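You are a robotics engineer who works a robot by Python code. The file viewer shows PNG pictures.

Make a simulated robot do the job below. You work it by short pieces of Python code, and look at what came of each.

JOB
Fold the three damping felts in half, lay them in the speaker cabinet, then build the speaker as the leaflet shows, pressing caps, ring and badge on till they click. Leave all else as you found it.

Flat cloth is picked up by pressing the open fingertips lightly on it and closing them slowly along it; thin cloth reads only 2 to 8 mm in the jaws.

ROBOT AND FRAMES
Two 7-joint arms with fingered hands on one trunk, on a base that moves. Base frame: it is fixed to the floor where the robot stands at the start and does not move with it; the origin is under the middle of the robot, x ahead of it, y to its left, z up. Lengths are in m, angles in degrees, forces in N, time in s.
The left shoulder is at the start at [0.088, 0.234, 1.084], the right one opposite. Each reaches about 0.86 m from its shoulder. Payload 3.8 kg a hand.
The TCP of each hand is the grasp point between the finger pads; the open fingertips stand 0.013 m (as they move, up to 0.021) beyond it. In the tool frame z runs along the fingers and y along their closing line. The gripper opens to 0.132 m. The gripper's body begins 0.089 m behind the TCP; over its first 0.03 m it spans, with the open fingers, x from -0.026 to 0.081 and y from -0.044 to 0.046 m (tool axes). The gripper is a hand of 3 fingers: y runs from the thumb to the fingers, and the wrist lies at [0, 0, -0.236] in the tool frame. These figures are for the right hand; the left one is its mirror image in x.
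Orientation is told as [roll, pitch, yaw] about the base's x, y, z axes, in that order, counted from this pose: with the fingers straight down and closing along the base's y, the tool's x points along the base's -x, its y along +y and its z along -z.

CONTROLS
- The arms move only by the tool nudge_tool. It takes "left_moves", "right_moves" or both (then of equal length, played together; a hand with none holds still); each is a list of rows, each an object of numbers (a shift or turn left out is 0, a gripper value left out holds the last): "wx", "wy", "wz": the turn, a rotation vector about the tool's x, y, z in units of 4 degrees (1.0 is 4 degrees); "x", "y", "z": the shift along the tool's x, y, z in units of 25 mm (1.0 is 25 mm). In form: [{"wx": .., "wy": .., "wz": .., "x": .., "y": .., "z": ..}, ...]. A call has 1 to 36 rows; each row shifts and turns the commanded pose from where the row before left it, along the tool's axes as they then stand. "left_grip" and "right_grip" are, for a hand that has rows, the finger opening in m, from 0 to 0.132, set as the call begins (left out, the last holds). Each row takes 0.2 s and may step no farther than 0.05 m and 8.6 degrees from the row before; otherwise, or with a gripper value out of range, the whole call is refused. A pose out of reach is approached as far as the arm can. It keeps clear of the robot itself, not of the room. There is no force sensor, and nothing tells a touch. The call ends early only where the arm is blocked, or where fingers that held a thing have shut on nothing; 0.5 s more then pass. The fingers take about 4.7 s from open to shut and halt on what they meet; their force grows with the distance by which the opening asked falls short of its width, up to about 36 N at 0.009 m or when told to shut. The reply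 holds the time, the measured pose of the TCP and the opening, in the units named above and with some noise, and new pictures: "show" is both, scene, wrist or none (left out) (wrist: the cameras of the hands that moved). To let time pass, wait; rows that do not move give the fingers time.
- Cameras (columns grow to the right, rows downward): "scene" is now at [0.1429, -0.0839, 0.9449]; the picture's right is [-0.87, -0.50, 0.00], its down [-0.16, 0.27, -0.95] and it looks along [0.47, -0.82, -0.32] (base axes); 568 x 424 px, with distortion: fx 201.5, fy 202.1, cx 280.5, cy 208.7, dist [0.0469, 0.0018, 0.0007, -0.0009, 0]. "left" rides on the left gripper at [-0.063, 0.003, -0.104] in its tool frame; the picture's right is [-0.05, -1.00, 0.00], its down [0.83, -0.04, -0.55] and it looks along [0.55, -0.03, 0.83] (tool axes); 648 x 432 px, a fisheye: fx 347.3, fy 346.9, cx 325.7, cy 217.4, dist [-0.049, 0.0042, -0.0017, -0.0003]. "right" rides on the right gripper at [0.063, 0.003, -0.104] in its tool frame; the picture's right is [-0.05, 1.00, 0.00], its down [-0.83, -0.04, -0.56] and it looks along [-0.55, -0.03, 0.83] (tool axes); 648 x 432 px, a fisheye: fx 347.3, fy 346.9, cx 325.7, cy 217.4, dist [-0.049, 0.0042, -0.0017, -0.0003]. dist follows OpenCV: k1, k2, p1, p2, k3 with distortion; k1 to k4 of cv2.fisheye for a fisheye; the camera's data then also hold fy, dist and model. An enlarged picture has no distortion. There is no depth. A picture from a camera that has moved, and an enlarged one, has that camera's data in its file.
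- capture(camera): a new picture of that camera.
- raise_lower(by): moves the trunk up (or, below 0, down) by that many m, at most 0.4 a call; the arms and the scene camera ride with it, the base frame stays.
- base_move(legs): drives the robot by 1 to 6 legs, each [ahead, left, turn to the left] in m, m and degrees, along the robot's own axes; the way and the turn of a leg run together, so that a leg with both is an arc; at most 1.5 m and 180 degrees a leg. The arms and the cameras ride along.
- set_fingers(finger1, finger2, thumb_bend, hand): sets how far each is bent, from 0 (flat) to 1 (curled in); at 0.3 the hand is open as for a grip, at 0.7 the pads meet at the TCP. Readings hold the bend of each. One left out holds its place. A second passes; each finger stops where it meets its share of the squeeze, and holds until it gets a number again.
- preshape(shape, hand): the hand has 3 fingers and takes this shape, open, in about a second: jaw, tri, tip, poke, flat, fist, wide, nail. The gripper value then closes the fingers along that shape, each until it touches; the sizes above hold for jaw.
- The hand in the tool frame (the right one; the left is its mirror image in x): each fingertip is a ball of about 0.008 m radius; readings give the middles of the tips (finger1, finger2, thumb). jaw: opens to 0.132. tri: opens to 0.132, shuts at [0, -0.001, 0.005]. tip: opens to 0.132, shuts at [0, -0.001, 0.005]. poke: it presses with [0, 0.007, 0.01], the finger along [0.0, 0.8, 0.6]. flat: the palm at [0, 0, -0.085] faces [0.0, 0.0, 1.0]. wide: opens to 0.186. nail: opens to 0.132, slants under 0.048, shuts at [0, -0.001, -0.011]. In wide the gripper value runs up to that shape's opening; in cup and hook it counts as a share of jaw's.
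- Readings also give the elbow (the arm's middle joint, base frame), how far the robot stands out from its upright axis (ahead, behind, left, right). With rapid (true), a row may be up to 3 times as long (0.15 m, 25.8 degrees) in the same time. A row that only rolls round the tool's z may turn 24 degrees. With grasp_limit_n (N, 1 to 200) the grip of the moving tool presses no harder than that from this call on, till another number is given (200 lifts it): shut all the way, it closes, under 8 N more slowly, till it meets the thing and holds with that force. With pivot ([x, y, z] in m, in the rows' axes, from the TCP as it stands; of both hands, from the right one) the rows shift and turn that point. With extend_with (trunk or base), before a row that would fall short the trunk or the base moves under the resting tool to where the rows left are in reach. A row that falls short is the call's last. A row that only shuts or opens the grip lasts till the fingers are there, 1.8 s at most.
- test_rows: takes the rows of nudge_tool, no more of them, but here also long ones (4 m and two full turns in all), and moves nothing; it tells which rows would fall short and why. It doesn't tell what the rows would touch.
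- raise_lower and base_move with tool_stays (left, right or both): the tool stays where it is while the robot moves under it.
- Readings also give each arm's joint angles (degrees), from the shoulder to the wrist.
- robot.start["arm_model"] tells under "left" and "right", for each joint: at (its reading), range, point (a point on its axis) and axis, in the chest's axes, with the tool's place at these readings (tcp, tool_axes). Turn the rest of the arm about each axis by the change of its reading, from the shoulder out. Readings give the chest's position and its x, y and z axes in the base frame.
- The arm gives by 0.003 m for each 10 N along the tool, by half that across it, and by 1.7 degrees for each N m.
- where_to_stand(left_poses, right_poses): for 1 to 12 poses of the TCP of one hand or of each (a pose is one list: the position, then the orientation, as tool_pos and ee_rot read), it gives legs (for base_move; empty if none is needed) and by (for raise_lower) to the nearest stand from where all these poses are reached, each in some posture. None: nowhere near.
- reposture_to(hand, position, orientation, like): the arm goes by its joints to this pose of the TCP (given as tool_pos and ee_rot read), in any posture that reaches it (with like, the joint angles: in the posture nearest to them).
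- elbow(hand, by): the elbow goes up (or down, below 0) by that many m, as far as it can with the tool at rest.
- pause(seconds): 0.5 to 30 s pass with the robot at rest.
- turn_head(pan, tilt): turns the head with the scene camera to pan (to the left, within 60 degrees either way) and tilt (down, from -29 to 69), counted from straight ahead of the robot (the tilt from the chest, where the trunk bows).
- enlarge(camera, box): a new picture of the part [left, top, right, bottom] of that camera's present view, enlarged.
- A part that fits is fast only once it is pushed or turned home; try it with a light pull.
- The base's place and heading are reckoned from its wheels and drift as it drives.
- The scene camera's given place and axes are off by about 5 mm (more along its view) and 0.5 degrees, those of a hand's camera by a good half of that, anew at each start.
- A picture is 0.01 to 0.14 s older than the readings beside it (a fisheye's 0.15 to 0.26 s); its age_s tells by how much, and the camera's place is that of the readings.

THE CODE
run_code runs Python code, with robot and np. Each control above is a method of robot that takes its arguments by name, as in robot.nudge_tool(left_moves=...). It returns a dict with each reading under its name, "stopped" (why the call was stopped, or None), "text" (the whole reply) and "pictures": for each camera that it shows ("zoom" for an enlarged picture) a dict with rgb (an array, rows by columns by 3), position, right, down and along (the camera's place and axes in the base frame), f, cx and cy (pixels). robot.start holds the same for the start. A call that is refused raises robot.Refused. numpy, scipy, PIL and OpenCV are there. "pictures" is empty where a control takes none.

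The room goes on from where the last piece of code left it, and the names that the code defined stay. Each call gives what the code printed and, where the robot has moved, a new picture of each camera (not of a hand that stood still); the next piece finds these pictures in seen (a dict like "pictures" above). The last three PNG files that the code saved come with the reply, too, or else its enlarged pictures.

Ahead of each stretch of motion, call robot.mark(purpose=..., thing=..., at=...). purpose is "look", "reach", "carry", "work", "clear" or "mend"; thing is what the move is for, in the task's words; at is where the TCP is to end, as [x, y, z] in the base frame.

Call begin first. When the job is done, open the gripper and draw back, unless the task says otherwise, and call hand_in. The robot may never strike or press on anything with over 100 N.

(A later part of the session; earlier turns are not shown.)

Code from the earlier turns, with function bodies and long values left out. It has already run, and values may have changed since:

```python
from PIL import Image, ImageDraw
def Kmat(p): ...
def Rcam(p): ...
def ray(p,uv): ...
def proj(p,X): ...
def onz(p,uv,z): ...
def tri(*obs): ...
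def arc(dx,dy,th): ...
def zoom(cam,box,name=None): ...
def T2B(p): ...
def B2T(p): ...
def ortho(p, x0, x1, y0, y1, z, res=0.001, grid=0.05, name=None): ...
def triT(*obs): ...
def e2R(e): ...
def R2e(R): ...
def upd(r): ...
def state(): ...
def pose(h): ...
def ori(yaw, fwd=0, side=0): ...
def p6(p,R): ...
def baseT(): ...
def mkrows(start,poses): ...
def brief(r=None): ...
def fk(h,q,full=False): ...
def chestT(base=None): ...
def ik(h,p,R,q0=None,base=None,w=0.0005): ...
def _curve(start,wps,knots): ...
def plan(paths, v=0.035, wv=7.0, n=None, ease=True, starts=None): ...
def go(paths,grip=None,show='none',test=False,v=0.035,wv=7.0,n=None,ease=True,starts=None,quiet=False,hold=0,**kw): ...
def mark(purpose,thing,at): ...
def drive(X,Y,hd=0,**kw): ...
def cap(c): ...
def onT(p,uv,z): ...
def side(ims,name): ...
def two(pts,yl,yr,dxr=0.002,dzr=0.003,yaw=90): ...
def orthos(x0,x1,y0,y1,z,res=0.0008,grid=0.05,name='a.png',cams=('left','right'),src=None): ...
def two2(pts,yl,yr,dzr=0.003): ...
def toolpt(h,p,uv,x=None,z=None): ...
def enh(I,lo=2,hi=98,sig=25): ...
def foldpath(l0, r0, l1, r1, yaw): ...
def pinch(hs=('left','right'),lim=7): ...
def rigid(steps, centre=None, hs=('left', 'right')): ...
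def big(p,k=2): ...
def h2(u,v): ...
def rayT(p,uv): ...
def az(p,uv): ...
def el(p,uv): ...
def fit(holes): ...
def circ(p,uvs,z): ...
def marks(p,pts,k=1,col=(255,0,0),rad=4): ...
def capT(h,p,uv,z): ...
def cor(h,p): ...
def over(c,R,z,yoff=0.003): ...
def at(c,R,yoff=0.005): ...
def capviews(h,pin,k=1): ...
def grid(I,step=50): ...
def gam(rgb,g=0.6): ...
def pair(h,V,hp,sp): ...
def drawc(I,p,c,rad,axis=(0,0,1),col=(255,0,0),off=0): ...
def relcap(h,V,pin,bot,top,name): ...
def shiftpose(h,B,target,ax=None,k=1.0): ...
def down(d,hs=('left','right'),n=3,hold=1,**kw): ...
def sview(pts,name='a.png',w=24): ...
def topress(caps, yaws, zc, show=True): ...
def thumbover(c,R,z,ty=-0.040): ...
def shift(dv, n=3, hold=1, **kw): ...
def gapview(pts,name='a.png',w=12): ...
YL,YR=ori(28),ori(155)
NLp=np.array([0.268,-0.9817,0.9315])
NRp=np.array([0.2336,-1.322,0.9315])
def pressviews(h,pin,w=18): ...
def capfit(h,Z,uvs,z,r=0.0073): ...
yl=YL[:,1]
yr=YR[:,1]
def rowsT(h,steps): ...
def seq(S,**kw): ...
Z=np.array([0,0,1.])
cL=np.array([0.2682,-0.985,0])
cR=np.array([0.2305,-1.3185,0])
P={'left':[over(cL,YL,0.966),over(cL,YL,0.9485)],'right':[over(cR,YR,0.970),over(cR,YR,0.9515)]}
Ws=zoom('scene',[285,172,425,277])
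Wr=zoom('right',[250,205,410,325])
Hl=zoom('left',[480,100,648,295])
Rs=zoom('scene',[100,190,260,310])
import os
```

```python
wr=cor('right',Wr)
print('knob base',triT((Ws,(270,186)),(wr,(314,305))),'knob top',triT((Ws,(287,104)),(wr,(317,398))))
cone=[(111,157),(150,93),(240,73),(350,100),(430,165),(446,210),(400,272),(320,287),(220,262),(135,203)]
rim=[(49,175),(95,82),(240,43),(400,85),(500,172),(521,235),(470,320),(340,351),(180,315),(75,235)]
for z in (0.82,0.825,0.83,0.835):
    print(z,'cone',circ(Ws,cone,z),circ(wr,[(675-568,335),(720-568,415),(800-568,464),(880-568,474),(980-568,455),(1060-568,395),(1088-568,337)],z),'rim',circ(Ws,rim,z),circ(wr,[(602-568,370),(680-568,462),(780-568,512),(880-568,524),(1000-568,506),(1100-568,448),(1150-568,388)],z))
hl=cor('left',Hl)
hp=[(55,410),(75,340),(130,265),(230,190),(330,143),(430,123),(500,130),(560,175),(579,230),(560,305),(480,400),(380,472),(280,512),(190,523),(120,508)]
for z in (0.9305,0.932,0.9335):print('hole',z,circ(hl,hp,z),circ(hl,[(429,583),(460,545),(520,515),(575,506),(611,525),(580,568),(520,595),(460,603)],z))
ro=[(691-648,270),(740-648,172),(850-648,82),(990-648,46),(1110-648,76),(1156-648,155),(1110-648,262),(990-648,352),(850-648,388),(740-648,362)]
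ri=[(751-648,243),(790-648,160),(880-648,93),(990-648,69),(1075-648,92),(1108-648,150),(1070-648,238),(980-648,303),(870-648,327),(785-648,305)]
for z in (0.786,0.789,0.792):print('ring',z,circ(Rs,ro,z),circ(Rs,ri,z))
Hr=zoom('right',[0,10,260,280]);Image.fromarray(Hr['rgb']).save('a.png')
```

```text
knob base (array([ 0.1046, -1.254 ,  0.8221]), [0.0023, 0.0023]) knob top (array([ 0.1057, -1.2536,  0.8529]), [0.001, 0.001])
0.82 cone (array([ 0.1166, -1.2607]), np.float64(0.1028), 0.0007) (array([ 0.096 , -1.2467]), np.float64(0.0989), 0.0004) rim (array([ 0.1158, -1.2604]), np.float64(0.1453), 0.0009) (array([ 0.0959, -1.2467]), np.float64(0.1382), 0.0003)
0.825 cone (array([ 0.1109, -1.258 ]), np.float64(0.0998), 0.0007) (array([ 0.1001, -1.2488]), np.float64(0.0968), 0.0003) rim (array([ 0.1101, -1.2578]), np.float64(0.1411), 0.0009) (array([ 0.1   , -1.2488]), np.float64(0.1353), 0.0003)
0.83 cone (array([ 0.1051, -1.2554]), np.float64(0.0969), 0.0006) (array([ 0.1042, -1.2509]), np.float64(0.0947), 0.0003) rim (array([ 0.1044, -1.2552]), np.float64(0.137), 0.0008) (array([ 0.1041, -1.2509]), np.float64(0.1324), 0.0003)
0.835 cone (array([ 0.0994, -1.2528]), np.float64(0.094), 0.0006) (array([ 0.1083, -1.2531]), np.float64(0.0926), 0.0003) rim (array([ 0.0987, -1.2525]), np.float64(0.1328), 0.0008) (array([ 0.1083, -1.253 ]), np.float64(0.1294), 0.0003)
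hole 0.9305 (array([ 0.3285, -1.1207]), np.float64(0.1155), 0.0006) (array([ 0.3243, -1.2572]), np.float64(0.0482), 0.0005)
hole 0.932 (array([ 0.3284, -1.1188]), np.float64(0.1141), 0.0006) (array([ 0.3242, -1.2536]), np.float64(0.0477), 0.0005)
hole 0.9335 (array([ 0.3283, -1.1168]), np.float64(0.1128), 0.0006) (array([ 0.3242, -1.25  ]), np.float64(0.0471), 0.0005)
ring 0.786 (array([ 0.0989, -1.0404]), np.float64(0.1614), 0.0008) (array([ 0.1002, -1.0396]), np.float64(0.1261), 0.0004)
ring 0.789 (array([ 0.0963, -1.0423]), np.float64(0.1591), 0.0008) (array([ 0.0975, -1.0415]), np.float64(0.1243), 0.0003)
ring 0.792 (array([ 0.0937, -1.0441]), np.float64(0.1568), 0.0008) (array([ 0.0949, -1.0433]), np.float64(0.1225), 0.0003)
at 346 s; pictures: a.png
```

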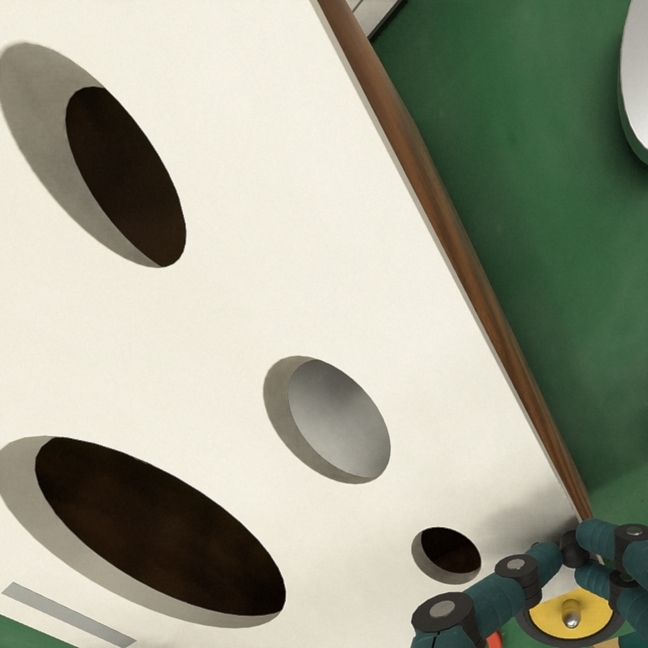

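```python
hr=cor('right',Hr)
bigp=[(0,452),(20,439),(55,436),(130,456),(210,502),(265,550),(286,595),(270,621),(225,627),(140,606),(60,563),(5,508)]
midp=[(263,388),(275,364),(303,356),(350,378),(383,420),(390,455),(378,479),(352,484),(310,466),(275,425)]
nearp=[(411,546),(418,531),(436,527),(465,540),(481,566),(474,580),(457,584),(428,571)]
farp=[(0,60),(22,41),(60,52),(110,93),(165,165),(186,230),(178,260),(160,268),(110,245),(45,175),(5,105)]
for z in (0.932,0.934,0.936): print(z,*[circ(hr,p,z) for p in (bigp,midp,nearp,farp)],sep='\n   ')
KN=np.array([0.1045,-1.252,0]);YW=ori(150)
pl,Rl=pose('left');pr,Rr=pose('right')
P={'right':[(pr+[0,0,0.03],Rr),([0.16,-1.29,0.97],YW),over(KN,YW,0.90,0.0),over(KN,YW,0.848,0.0),over(KN,YW,0.99,0.0),([0.22,-1.20,1.025],YW),([0.328,-1.12,1.02],YW),([0.328,-1.12,0.955],YW)]}
go(P,test=True)
```

```text
0.932
   (array([ 0.3288, -1.1159]), np.float64(0.116), 0.001)
   (array([ 0.3248, -1.2535]), np.float64(0.0463), 0.0004)
   (array([ 0.2541, -1.2523]), np.float64(0.0361), 0.0012)
   (array([ 0.3962, -1.2555]), np.float64(0.0364), 0.0004)
0.934
   (array([ 0.3282, -1.1196]), np.float64(0.1142), 0.001)
   (array([ 0.3243, -1.255 ]), np.float64(0.0455), 0.0003)
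   (array([ 0.2547, -1.2538]), np.float64(0.0356), 0.0012)
   (array([ 0.3945, -1.2569]), np.float64(0.0359), 0.0004)
0.936
   (array([ 0.3275, -1.1233]), np.float64(0.1123), 0.001)
   (array([ 0.3237, -1.2565]), np.float64(0.0448), 0.0003)
   (array([ 0.2553, -1.2554]), np.float64(0.035), 0.0012)
   (array([ 0.3928, -1.2584]), np.float64(0.0353), 0.0004)
23 rows: every row is in reach
right fingertips at the last pose, as now bent (base frame): [[0.33, -1.612, 0.951], [0.316, -1.593, 0.951], [0.34, -1.587, 0.952]]
at 346 s; pictures: scene
```

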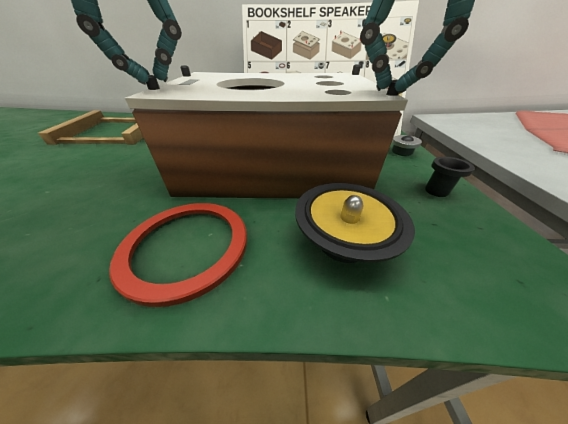

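```python
pl,Rl=pose('left');pr,Rr=pose('right')
YW=ori(130)
P={'right':[(pr+[0,0,0.025],Rr),([0.16,-1.29,0.975],ori(140)),over(KN,YW,0.895,0.0)],
   'left':[(pl+[0,0,0.025],Rl),([0.20,-0.97,0.985],ori(34)),([0.12,-0.97,0.975],ori(40))]}
t=go(P,test=True)
if 'every row' in t['text']:
    mark('reach','woofer',over(KN,YW,0.845,0)[0])
    go(P,grip={'right':0.05,'left':0.132},grasp_limit_n=200,v=0.025,hold=1)
    Wr=zoom('right',[200,30,460,290]);Ws=zoom('scene',[285,150,425,255])
    side([Wr['rgb'],Ws['rgb']],'a.png')
```

```text
8 rows: every row is in reach
left fingertips at the last pose, as now bent (base frame): [[0.192, -1.372, 0.971], [0.168, -1.378, 0.971], [0.188, -1.396, 0.971]]
right fingertips at the last pose, as now bent (base frame): [[0.07, -1.663, 0.89], [0.063, -1.639, 0.89], [0.088, -1.643, 0.891]]
t 348.8 stopped None base [-0.2786 -1.1719] 0.0
  left [ 0.1187 -0.9693  0.9756] [ 0.2 -0.1 39.8] w 0.1317 tips [[-0.0121, 0.0741, 0.0047], [0.0127, 0.0747, 0.0046], [-0.0006, -0.0751, 0.0042]] q [95.3, 74.4, -64.2, 124.1, -80.2, 91.6, 21.8]
  right [ 0.1045 -1.2525  0.8958] [ -0.3   0.1 130.1] w 0.0495 tips [[0.0124, 0.033, 0.0059], [-0.0127, 0.0331, 0.0048], [0.0, -0.0338, 0.0038]] q [94.1, 51.9, -72.5, 121.2, -93.2, 87.5, 49.4]
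at 349 s; pictures: scene, right, left, a.png
```

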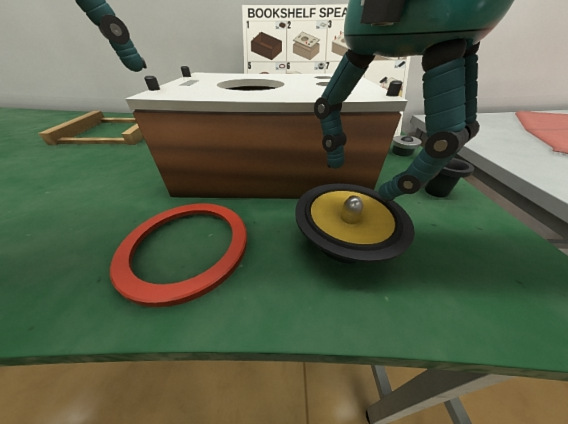

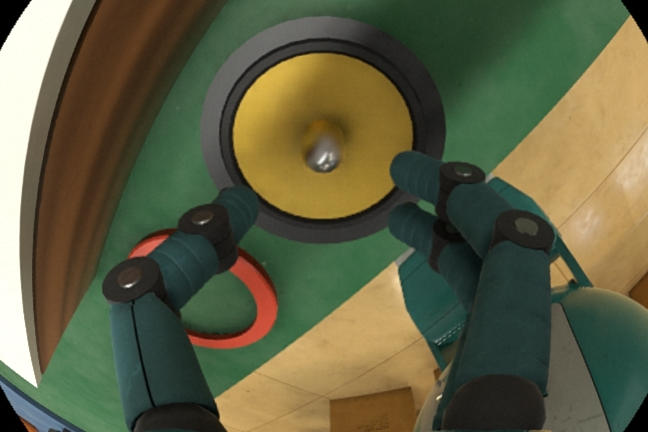

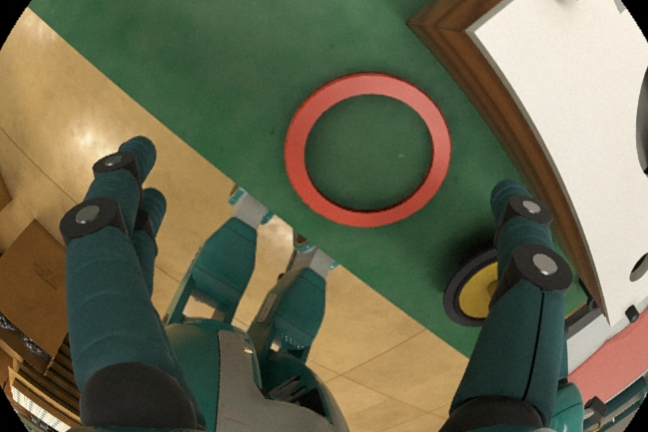

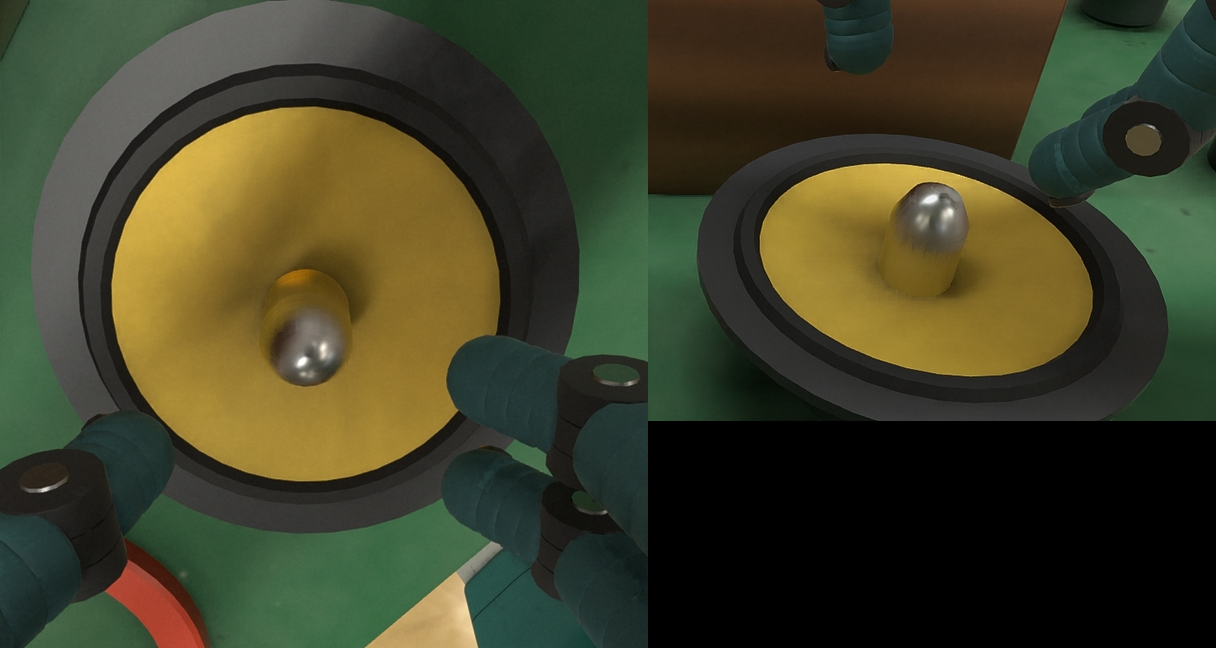

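```python
w2=cor('right',Wr)
cone2=[(111,297),(140,195),(215,128),(310,106),(400,130),(475,205),(501,297),(445,420),(380,464),(305,481),(220,458),(150,400)]
rim2=[(32,262),(70,125),(170,33),(450,35),(545,135),(580,265),(400,517),(300,533),(190,507),(70,395)]
for z in (0.826,0.829,0.832,0.835): print(z,circ(w2,cone2,z),circ(wr,[(675-568,335),(720-568,415),(800-568,464),(880-568,474),(980-568,455),(1060-568,395),(1088-568,337)],z),circ(w2,rim2,z))
print(triT((w2,(306,362)),(wr,(317,398))),triT((w2,(306,362)),(Ws,(937-648,194))))
```

```text
0.826 (array([ 0.1051, -1.2504]), np.float64(0.0963), 0.0004) (array([ 0.1009, -1.2492]), np.float64(0.0964), 0.0003) (array([ 0.1048, -1.2504]), np.float64(0.1354), 0.0003)
0.829 (array([ 0.1058, -1.2513]), np.float64(0.0946), 0.0004) (array([ 0.1034, -1.2505]), np.float64(0.0952), 0.0003) (array([ 0.1055, -1.2513]), np.float64(0.133), 0.0003)
0.832 (array([ 0.1064, -1.2523]), np.float64(0.093), 0.0004) (array([ 0.1059, -1.2518]), np.float64(0.0939), 0.0003) (array([ 0.1062, -1.2523]), np.float64(0.1306), 0.0003)
0.835 (array([ 0.1071, -1.2532]), np.float64(0.0913), 0.0003) (array([ 0.1083, -1.2531]), np.float64(0.0926), 0.0003) (array([ 0.1069, -1.2532]), np.float64(0.1283), 0.0003)
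(array([ 0.1048, -1.2514,  0.8515]), [0.0006, 0.0006]) (array([ 0.1047, -1.2532,  0.854 ]), [0.0018, 0.0018])
at 349 s; pictures: none, as the robot has not moved
```

```python
KN=np.array([0.1058,-1.252,0])
go({'right':[over(KN,YW,0.8485,0.002)]},n=5,hold=1,quiet=True)
pinch(('right',),lim=25)
Ws=zoom('scene',[285,150,425,255]);Wr=zoom('right',[200,60,460,320]);side([Wr['rgb'],Ws['rgb']],'a.png')
```

```text
t 352.3 stopped None base [-0.2786 -1.1719] 0.0
  left [ 0.119  -0.9693  0.9759] [ 0.2 -0.1 39.7] w 0.1317 tips [[-0.0121, 0.0741, 0.0047], [0.0127, 0.0747, 0.0046], [-0.0006, -0.0751, 0.0042]] q [95.3, 74.4, -64.2, 124.1, -80.2, 91.6, 21.8]
  right [ 0.1075 -1.2506  0.8486] [  0.2  -0.2 130.1] w 0.0126 tips [[0.0118, 0.0147, 0.0048], [-0.0119, 0.0124, 0.0049], [0.0001, -0.0147, 0.0034]] q [89.7, 49.6, -75.7, 118.6, -99.1, 84.6, 48.3]
at 352 s; pictures: scene, right, a.png
```

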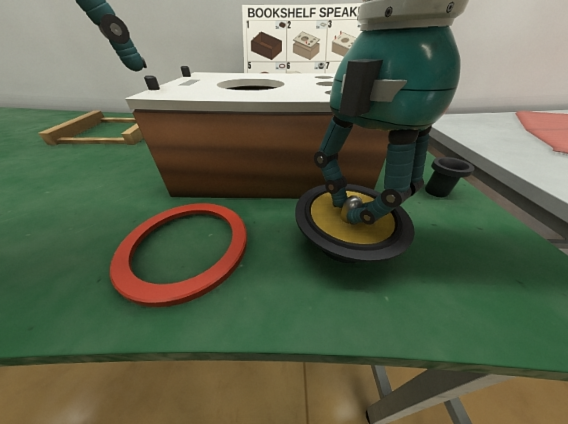

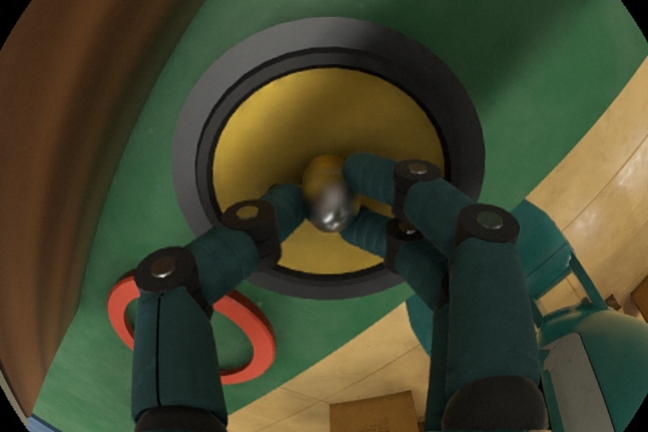

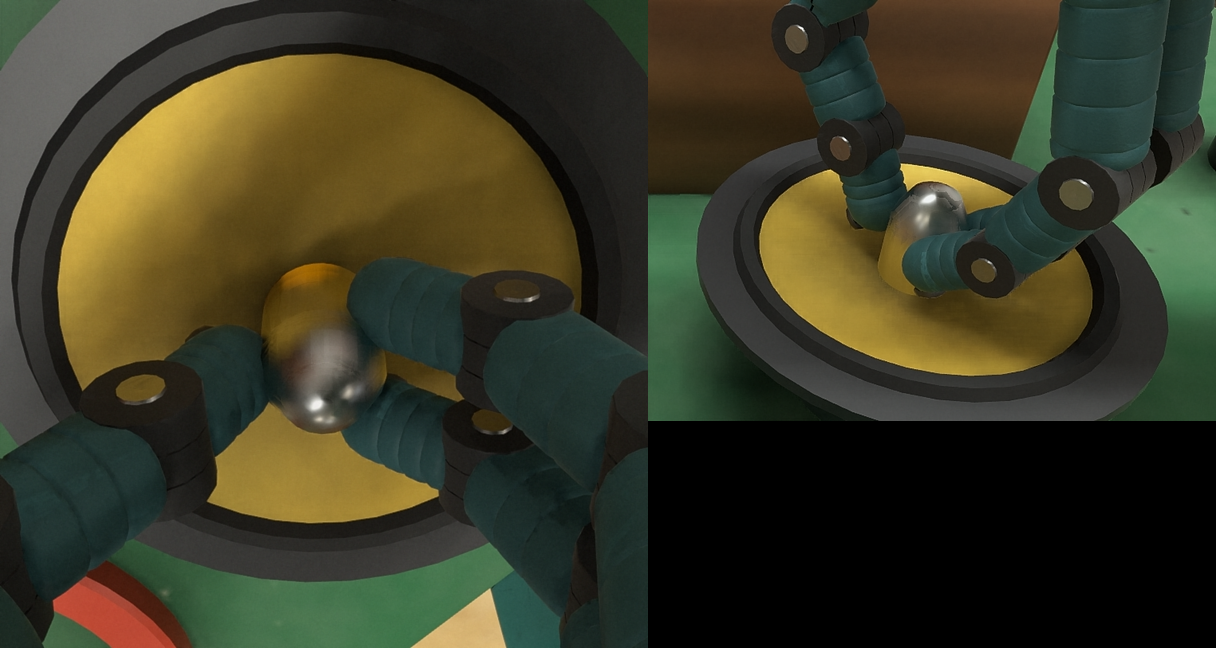

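```python
pr,Rr=pose('right');WOFF=Rr.T@(np.array([0.1058,-1.252,0.831])-pr);print(WOFF)
mark('carry','woofer',[0.328,-1.119,0.956])
go({'right':[(pr+[0,0,0.04],Rr)]},n=5)
Wr2=zoom('right',[200,60,460,320]);side([Wr2['rgb'],zoom('scene',[270,120,450,255])['rgb']],'a.png')
```

```text
[0.0001 0.0022 0.0176]
t 353.8 stopped None base [-0.2786 -1.1719] 0.0
  left [ 0.1196 -0.9695  0.9755] [ 0.2 -0.1 39.7] w 0.1317 tips [[-0.0121, 0.0741, 0.0047], [0.0127, 0.0747, 0.0046], [-0.0006, -0.0751, 0.0042]] q [95.3, 74.4, -64.2, 124.0, -80.2, 91.6, 21.8]
  right [ 0.1069 -1.2506  0.8888] [  0.1  -0.3 130.1] w 0.012 tips [[0.0118, 0.0147, 0.0048], [-0.012, 0.0119, 0.0049], [-0.0006, -0.0142, 0.0043]] q [93.1, 51.2, -72.4, 120.1, -93.8, 87.5, 48.7]
at 354 s; pictures: scene, right, a.png
```

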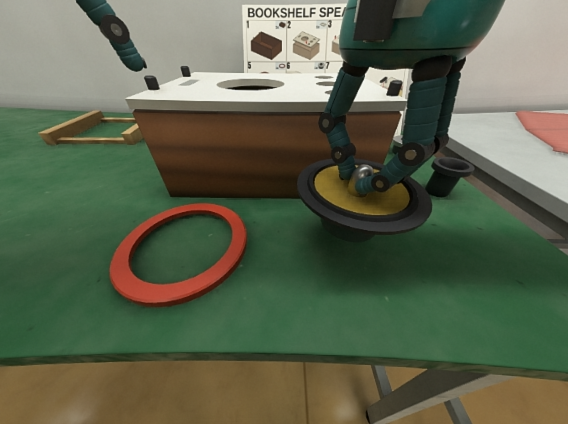

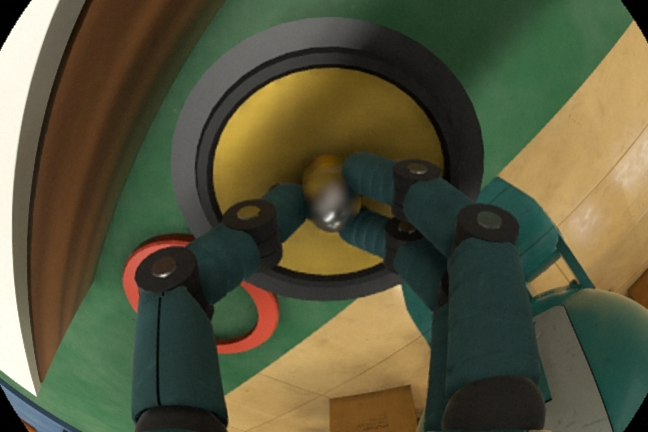

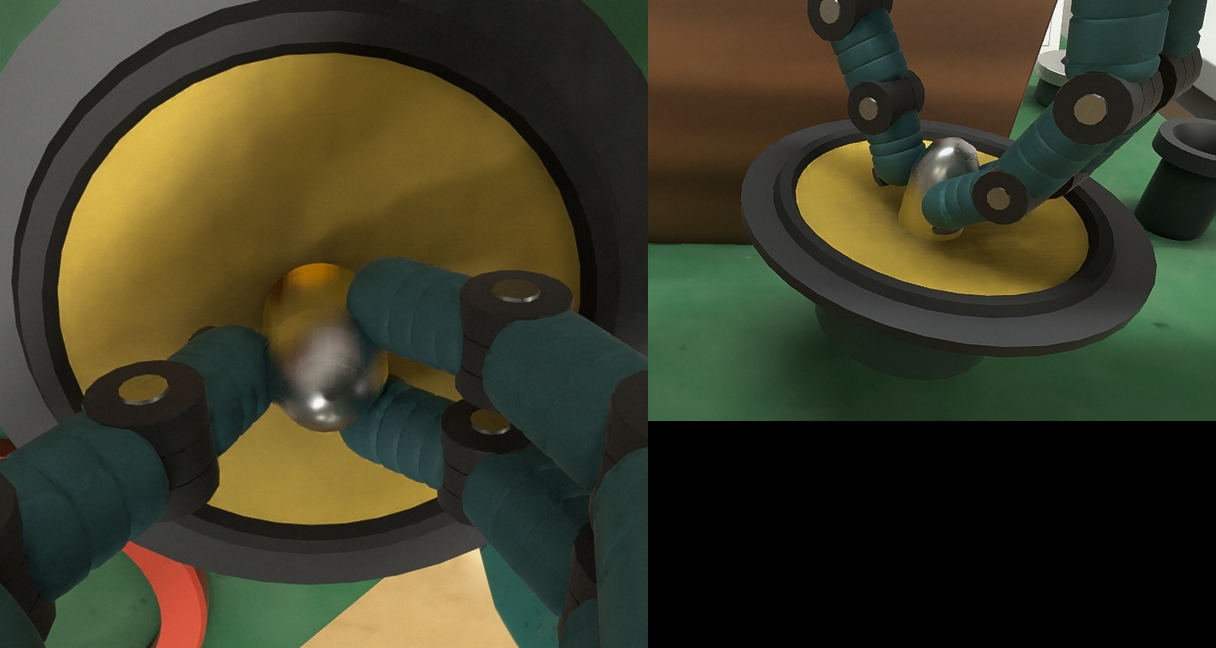

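```python
WH=np.array([0.3283,-1.1192,0]);YW2=ori(140)
pr,Rr=pose('right')
P={'right':[([0.11,-1.25,0.97],Rr),([0.16,-1.22,1.022],Rr),([0.28,-1.145,1.025],YW2),over(WH,YW2,1.012,0.0022),over(WH,YW2,0.985,0.0022)]}
t=go(P,test=True,v=0.025)
if 'every row' in t['text']:
    go(P,v=0.025,hold=1)
    Ws=zoom('scene',[200,30,300,105]);side([Ws['rgb'],zoom('left',[520,30,648,200])['rgb']],'a.png')
```

```text
17 rows: every row is in reach
right fingertips at the last pose, as now bent (base frame): [[0.327, -1.612, 0.98], [0.318, -1.59, 0.98], [0.346, -1.587, 0.981]]
t 357.9 stopped None base [-0.2786 -1.1719] 0.0
  left [ 0.1195 -0.9691  0.9758] [ 0.2 -0.1 39.7] w 0.1317 tips [[-0.0121, 0.0741, 0.0047], [0.0127, 0.0747, 0.0046], [-0.0006, -0.0751, 0.0042]] q [95.5, 74.5, -64.1, 124.1, -80.1, 91.7, 21.8]
  right [ 0.3302 -1.1171  0.9848] [  0.2   0.3 139.8] w 0.012 tips [[0.0118, 0.0147, 0.0048], [-0.012, 0.0119, 0.0049], [-0.0006, -0.0142, 0.0043]] q [116.5, 6.7, -70.7, 20.7, -89.9, 95.7, -11.4]
at 358 s; pictures: scene, right, a.png
```

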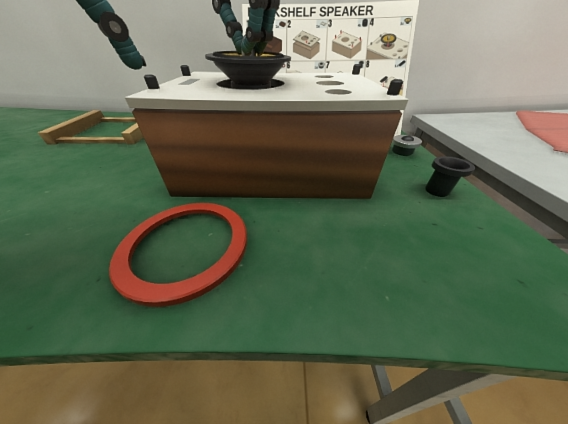

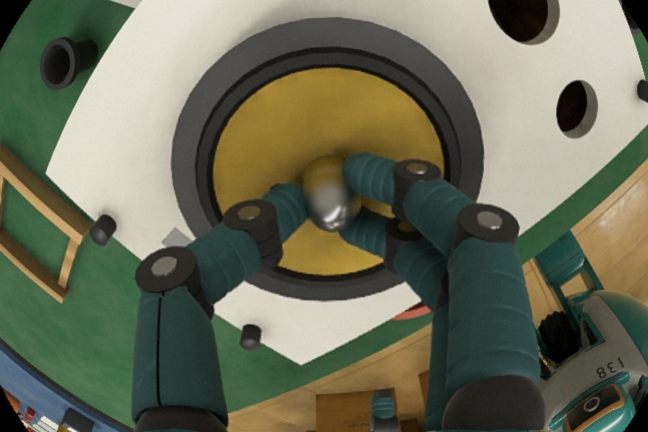

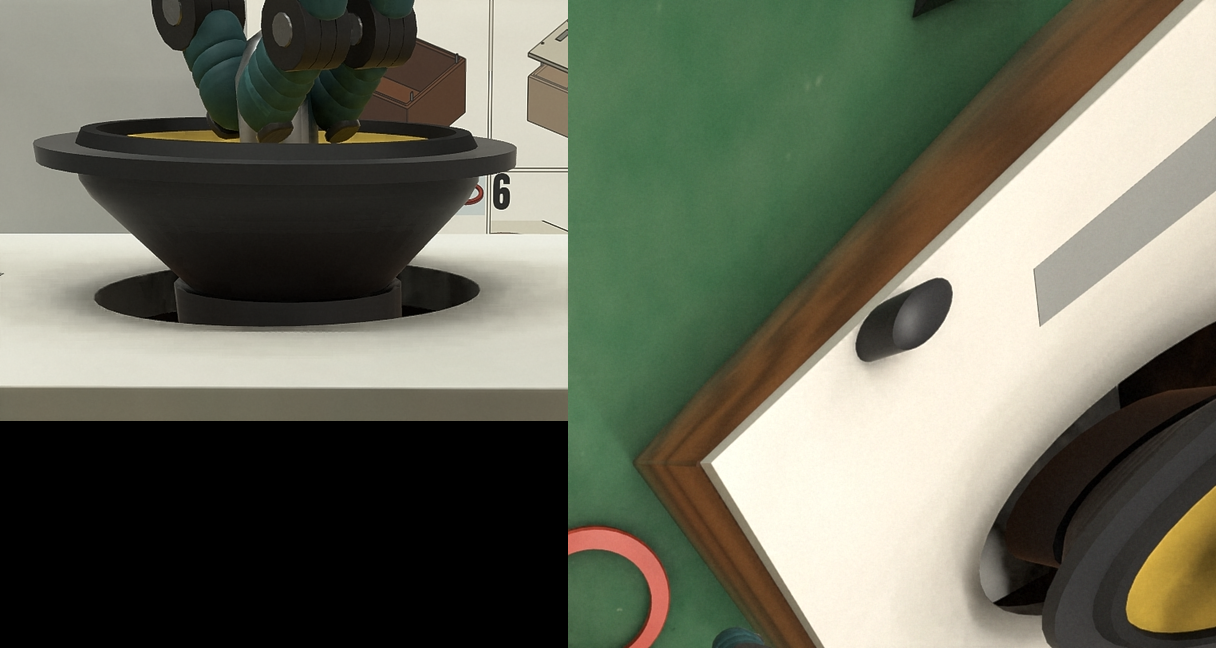

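```python
shift({'right':[0,0,-0.027]},n=6,hold=1)
Ws=zoom('scene',[200,45,300,120]);side([Ws['rgb'],zoom('left',[560,50,648,180])['rgb']],'a.png')
```

```text
stopped None
  right [ 0.3306 -1.1182  0.9578] moved [ 0.0004 -0.001  -0.027 ] [  0.3   0.3 139.7] w 0.012 [[0.0118, 0.0147, 0.0048], [-0.012, 0.0119, 0.0049], [-0.0006, -0.0142, 0.0043]]
at 360 s; pictures: scene, right, a.png
```

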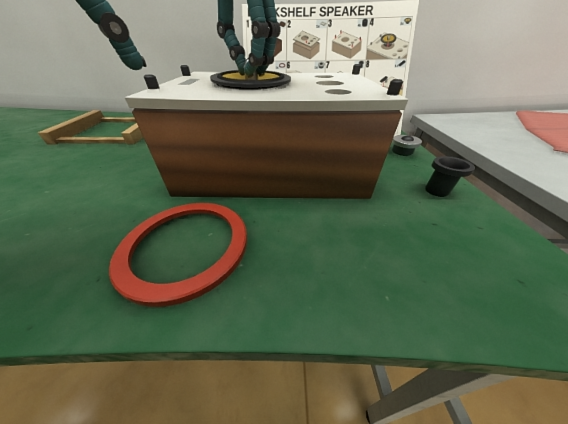

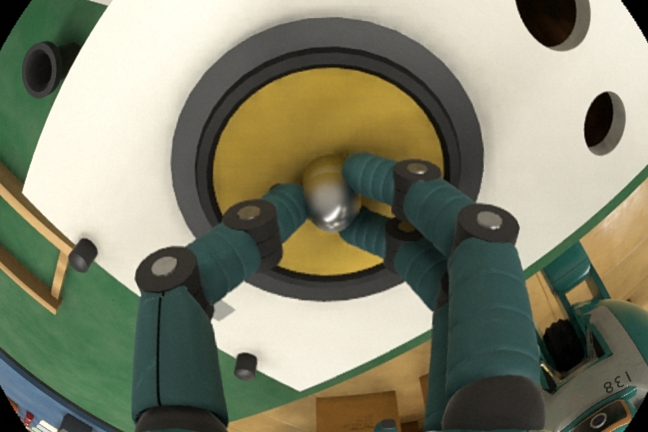

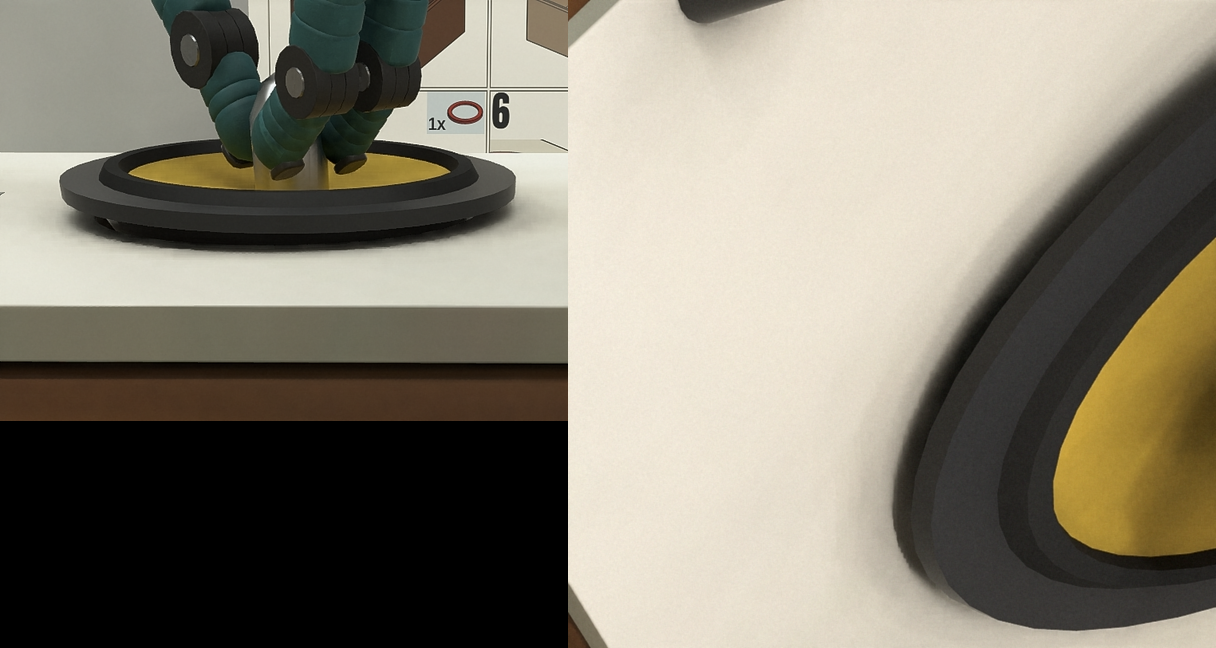

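```python
shift({'right':[0,0,-0.0052]},n=2,hold=1)
Ws=zoom('scene',[200,45,300,120]);side([Ws['rgb'],zoom('left',[560,50,648,180])['rgb']],'a.png')
```

```text
stopped None
  right [ 0.3306 -1.118   0.9527] moved [ 0.      0.0002 -0.0051] [  0.3   0.3 139.7] w 0.012 [[0.0118, 0.0147, 0.0048], [-0.012, 0.0119, 0.0049], [-0.0006, -0.0142, 0.0043]]
at 360 s; pictures: scene, right, a.png
```

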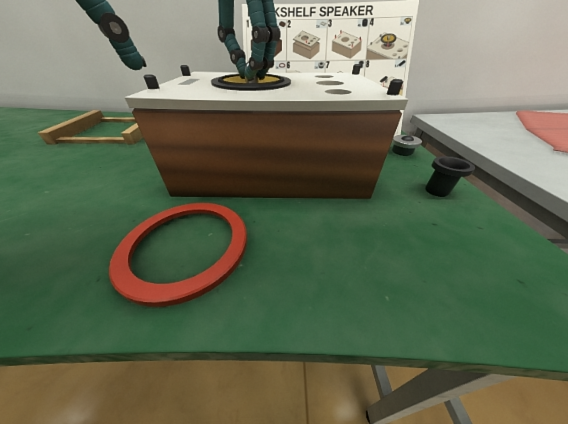

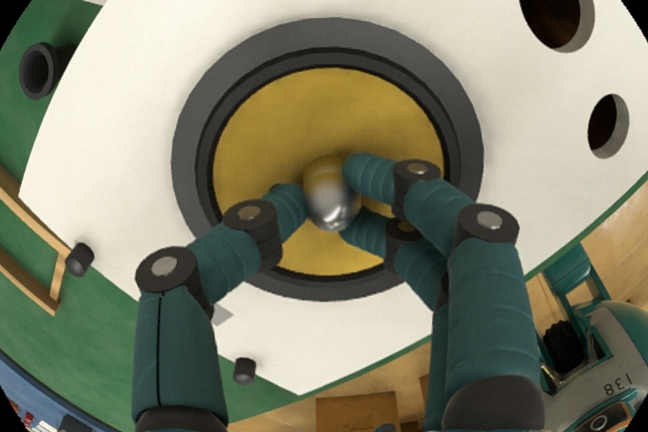

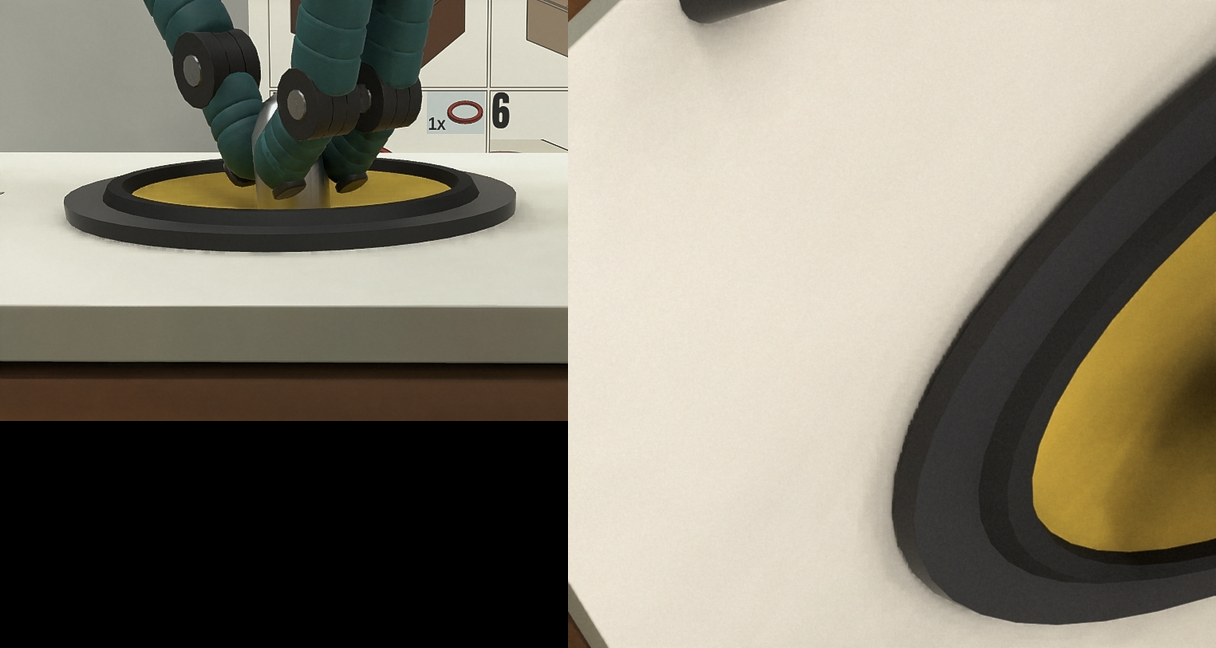

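```python
Rl_=zoom('left',[270,52,466,248],'a.png')
import cv2
def edgepts(p,mask,c,n=48,inner=False):
    out=[]
    H,W=mask.shape
    for a in np.linspace(0,2*np.pi,n,endpoint=False):
        rr=np.arange(0,500,0.5);x=(c[0]+rr*np.cos(a)).round().astype(int);y=(c[1]+rr*np.sin(a)).round().astype(int)
        ok=(x>=0)&(x<W)&(y>=0)&(y<H);m=mask[y[ok],x[ok]];i=np.nonzero(m)[0]
        if len(i)>6: k=i[0] if inner else i[-1]; out.append((c[0]+rr[k]*np.cos(a),c[1]+rr[k]*np.sin(a)))
    return out
def redmask(p):
    a=p['rgb'].astype(int);return (a[...,0]>a[...,1]*1.45)&(a[...,0]>70)&(a[...,1]<a[...,2]*1.45+8)
m=redmask(Rl_);w=cor('left',Rl_)
for z in (0.783,0.786,0.789): print(z,circ(w,edgepts(Rl_,m,(324,324)),z),circ(w,edgepts(Rl_,m,(324,324),inner=True),z))
Rs=zoom('scene',[100,215,220,305],'b.png')
```

```text
0.783 (array([ 0.104, -1.046]), np.float64(0.1666), 0.01) (array([ 0.0948, -1.0466]), np.float64(0.1236), 0.0008)
0.786 (array([ 0.1046, -1.0448]), np.float64(0.1649), 0.0099) (array([ 0.0955, -1.0454]), np.float64(0.1224), 0.0008)
0.789 (array([ 0.1052, -1.0436]), np.float64(0.1632), 0.0098) (array([ 0.0962, -1.0442]), np.float64(0.1211), 0.0008)
at 360 s; pictures: a.png, b.png
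```

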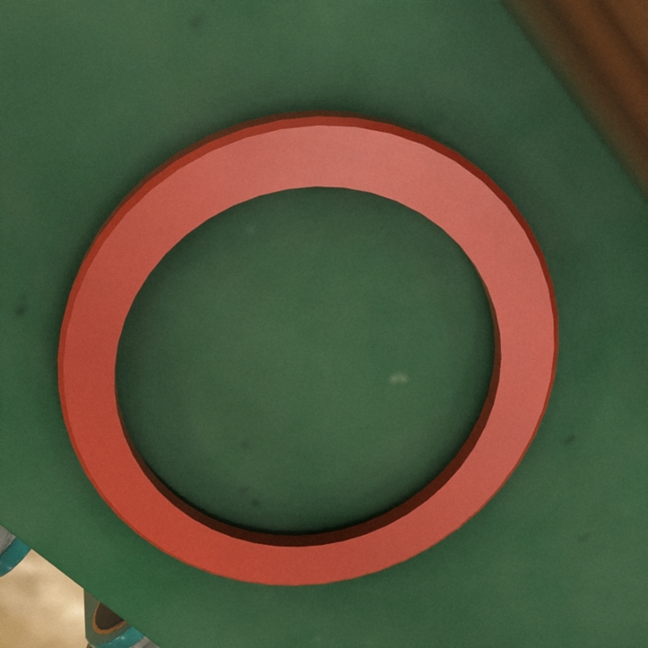

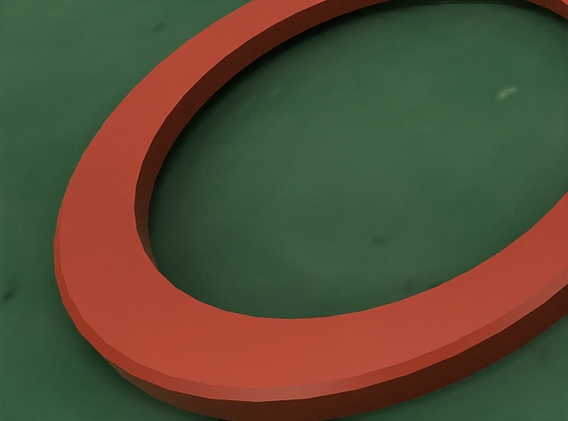

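```python
mark('clear','woofer',[0.33,-1.118,1.0])
pr,Rr=pose('right')
go({'right':[(pr+[0,0,0.001],Rr)]},n=1,hold=1,grip=0.04,grasp_limit_n=200,quiet=True)
go({'right':[(pr+[0,0,0.045],Rr)]},n=3,quiet=True)
RG=np.array([0.0955,-1.0445,0]);YG=ori(40);TW=np.array([0.383,-1.458,0]);YT=ori(140)
mark('reach','ring',[0.0955,-1.0445,0.79])
r=upd(robot.preshape(shape='wide',hand='left'));print(r['left_fingertips'],r['left_gripper_width'])
P={'left':[([0.098,-1.03,0.95],YG),over(RG,YG,0.83,0.0)],'right':[([0.345,-1.26,1.0],YT),([0.372,-1.43,0.98],YT),over(TW,YT,0.875,0.0)]}
t=go(P,test=True)
if 'every row' in t['text']:
    go(P,grip={'left':0.18,'right':0.08},hold=1)
```

```text
[[-0.0123, 0.102, -0.0115], [0.012, 0.1007, -0.0114], [0.0005, -0.1021, -0.0152]] 0.1857
Traceback (most recent call last):
  File "code157", line 9, in <module>
    t=go(P,test=True)
  File "code11", line 30, in go
    rows=plan(paths,v,wv,n,ease,starts)
  File "code11", line 15, in plan
    seg[i]=max(seg[i],np.linalg.norm(np.array(b[0])-a[0])/v,np.degrees(Rot.from_matrix(a[1].T@b[1]).magnitude())/wv,1e-3); a=(np.array(b[0],float),b[1])
               ~~~^^^
IndexError: index 2 is out of bounds for axis 0 with size 2
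at 364 s; pictures: scene, right, left
```

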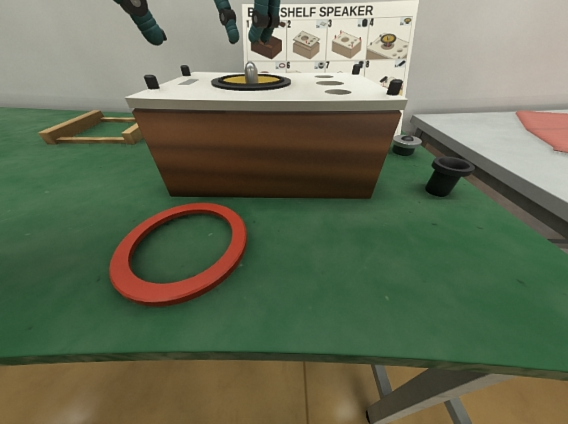

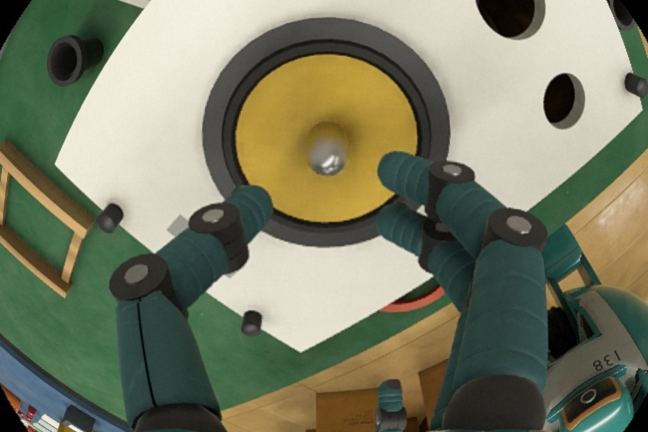

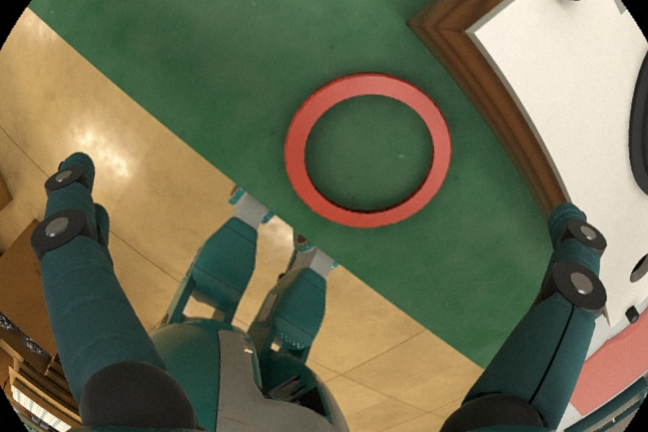

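```python
P={'left':[([0.10,-1.02,0.96],YG),([0.0955,-1.0445,0.89],YG),over(RG,YG,0.82,0.0)],'right':[([0.345,-1.26,1.0],YT),([0.372,-1.43,0.98],YT),over(TW,YT,0.87,0.0)]}
t=go(P,test=True)
if 'every row' in t['text']:
    go(P,grip={'left':0.172,'right':0.08},hold=1)
```

```text
14 rows: every row is in reach
left fingertips at the last pose, as now bent (base frame): [[0.111, -1.349, 0.832], [0.089, -1.358, 0.832], [0.173, -1.543, 0.835]]
right fingertips at the last pose, as now bent (base frame): [[0.257, -1.958, 0.864], [0.244, -1.937, 0.864], [0.299, -1.918, 0.865]]
t 367.0 stopped None base [-0.2787 -1.1719] 0.0
  left [ 0.0949 -1.0443  0.8194] [-0.1  0.1 40. ] w 0.1728 tips [[-0.0126, 0.0933, -0.0083], [0.0121, 0.0954, -0.0082], [0.0009, -0.0953, -0.0103]] q [84.0, 56.1, -76.9, 123.4, -103.9, 81.8, 36.4]
  right [ 0.3844 -1.4571  0.8685] [  0.1   0.  140.3] w 0.0792 tips [[0.0129, 0.0475, 0.0049], [-0.0114, 0.0469, 0.0048], [0.0007, -0.0493, 0.004]] q [94.6, 42.3, -71.6, 36.9, -91.0, 85.4, -36.0]
at 367 s; pictures: scene, right, left
```

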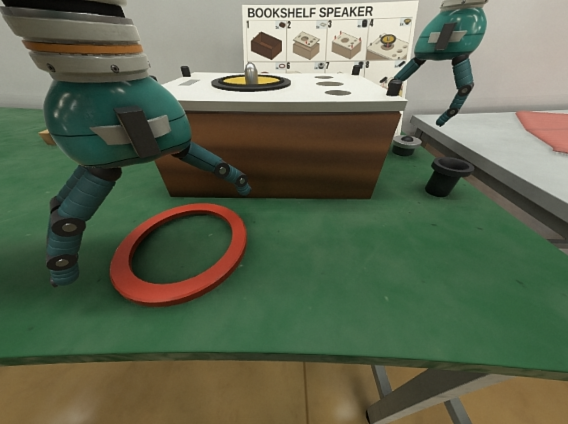

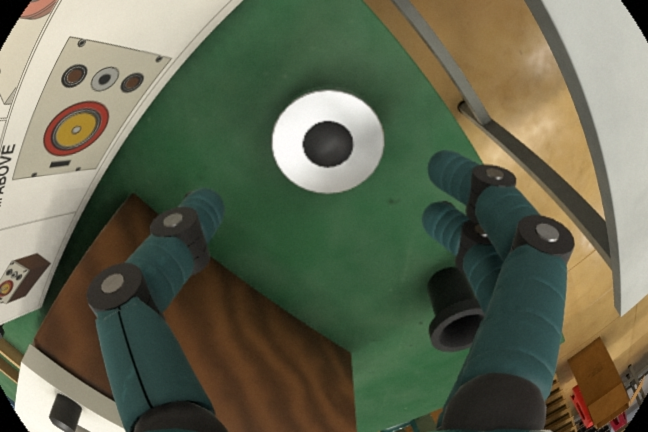

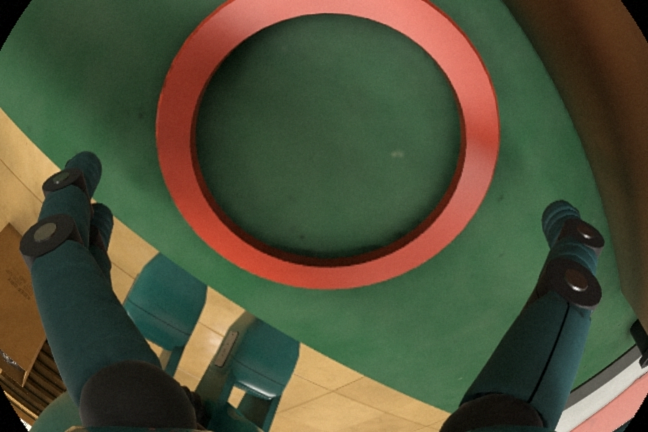

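```python
Lf=zoom('right',[0,30,165,195]);Tz=zoom('right',[258,72,398,212])
side([gam(Lf['rgb'],0.8),Tz['rgb']],'a.png')
Ts=zoom('scene',[380,125,432,164]);F1=zoom('scene',[25,230,125,305]);F2=zoom('scene',[200,160,280,220])
side([gam(Ts['rgb']),gam(F1['rgb']),gam(F2['rgb'])],'b.png')
l=cap('left');m=redmask(l);w=cor('left',l)
for z in (0.786,0.789): print(z,circ(w,[p for p in edgepts(l,m,(328,140)) if p[1]>60],z),circ(w,[p for p in edgepts(l,m,(328,140),inner=True) if p[1]<140],z))
```

```text
0.786 (array([-0.3153, -1.6923]), np.float64(1.4849), 0.0506) (array([ 0.0952, -1.0443]), np.float64(0.1236), 0.0003)
0.789 (array([-0.3054, -1.6773]), np.float64(1.4527), 0.0495) (array([ 0.0962, -1.0434]), np.float64(0.1209), 0.0003)
at 367 s; pictures: a.png, b.png
```

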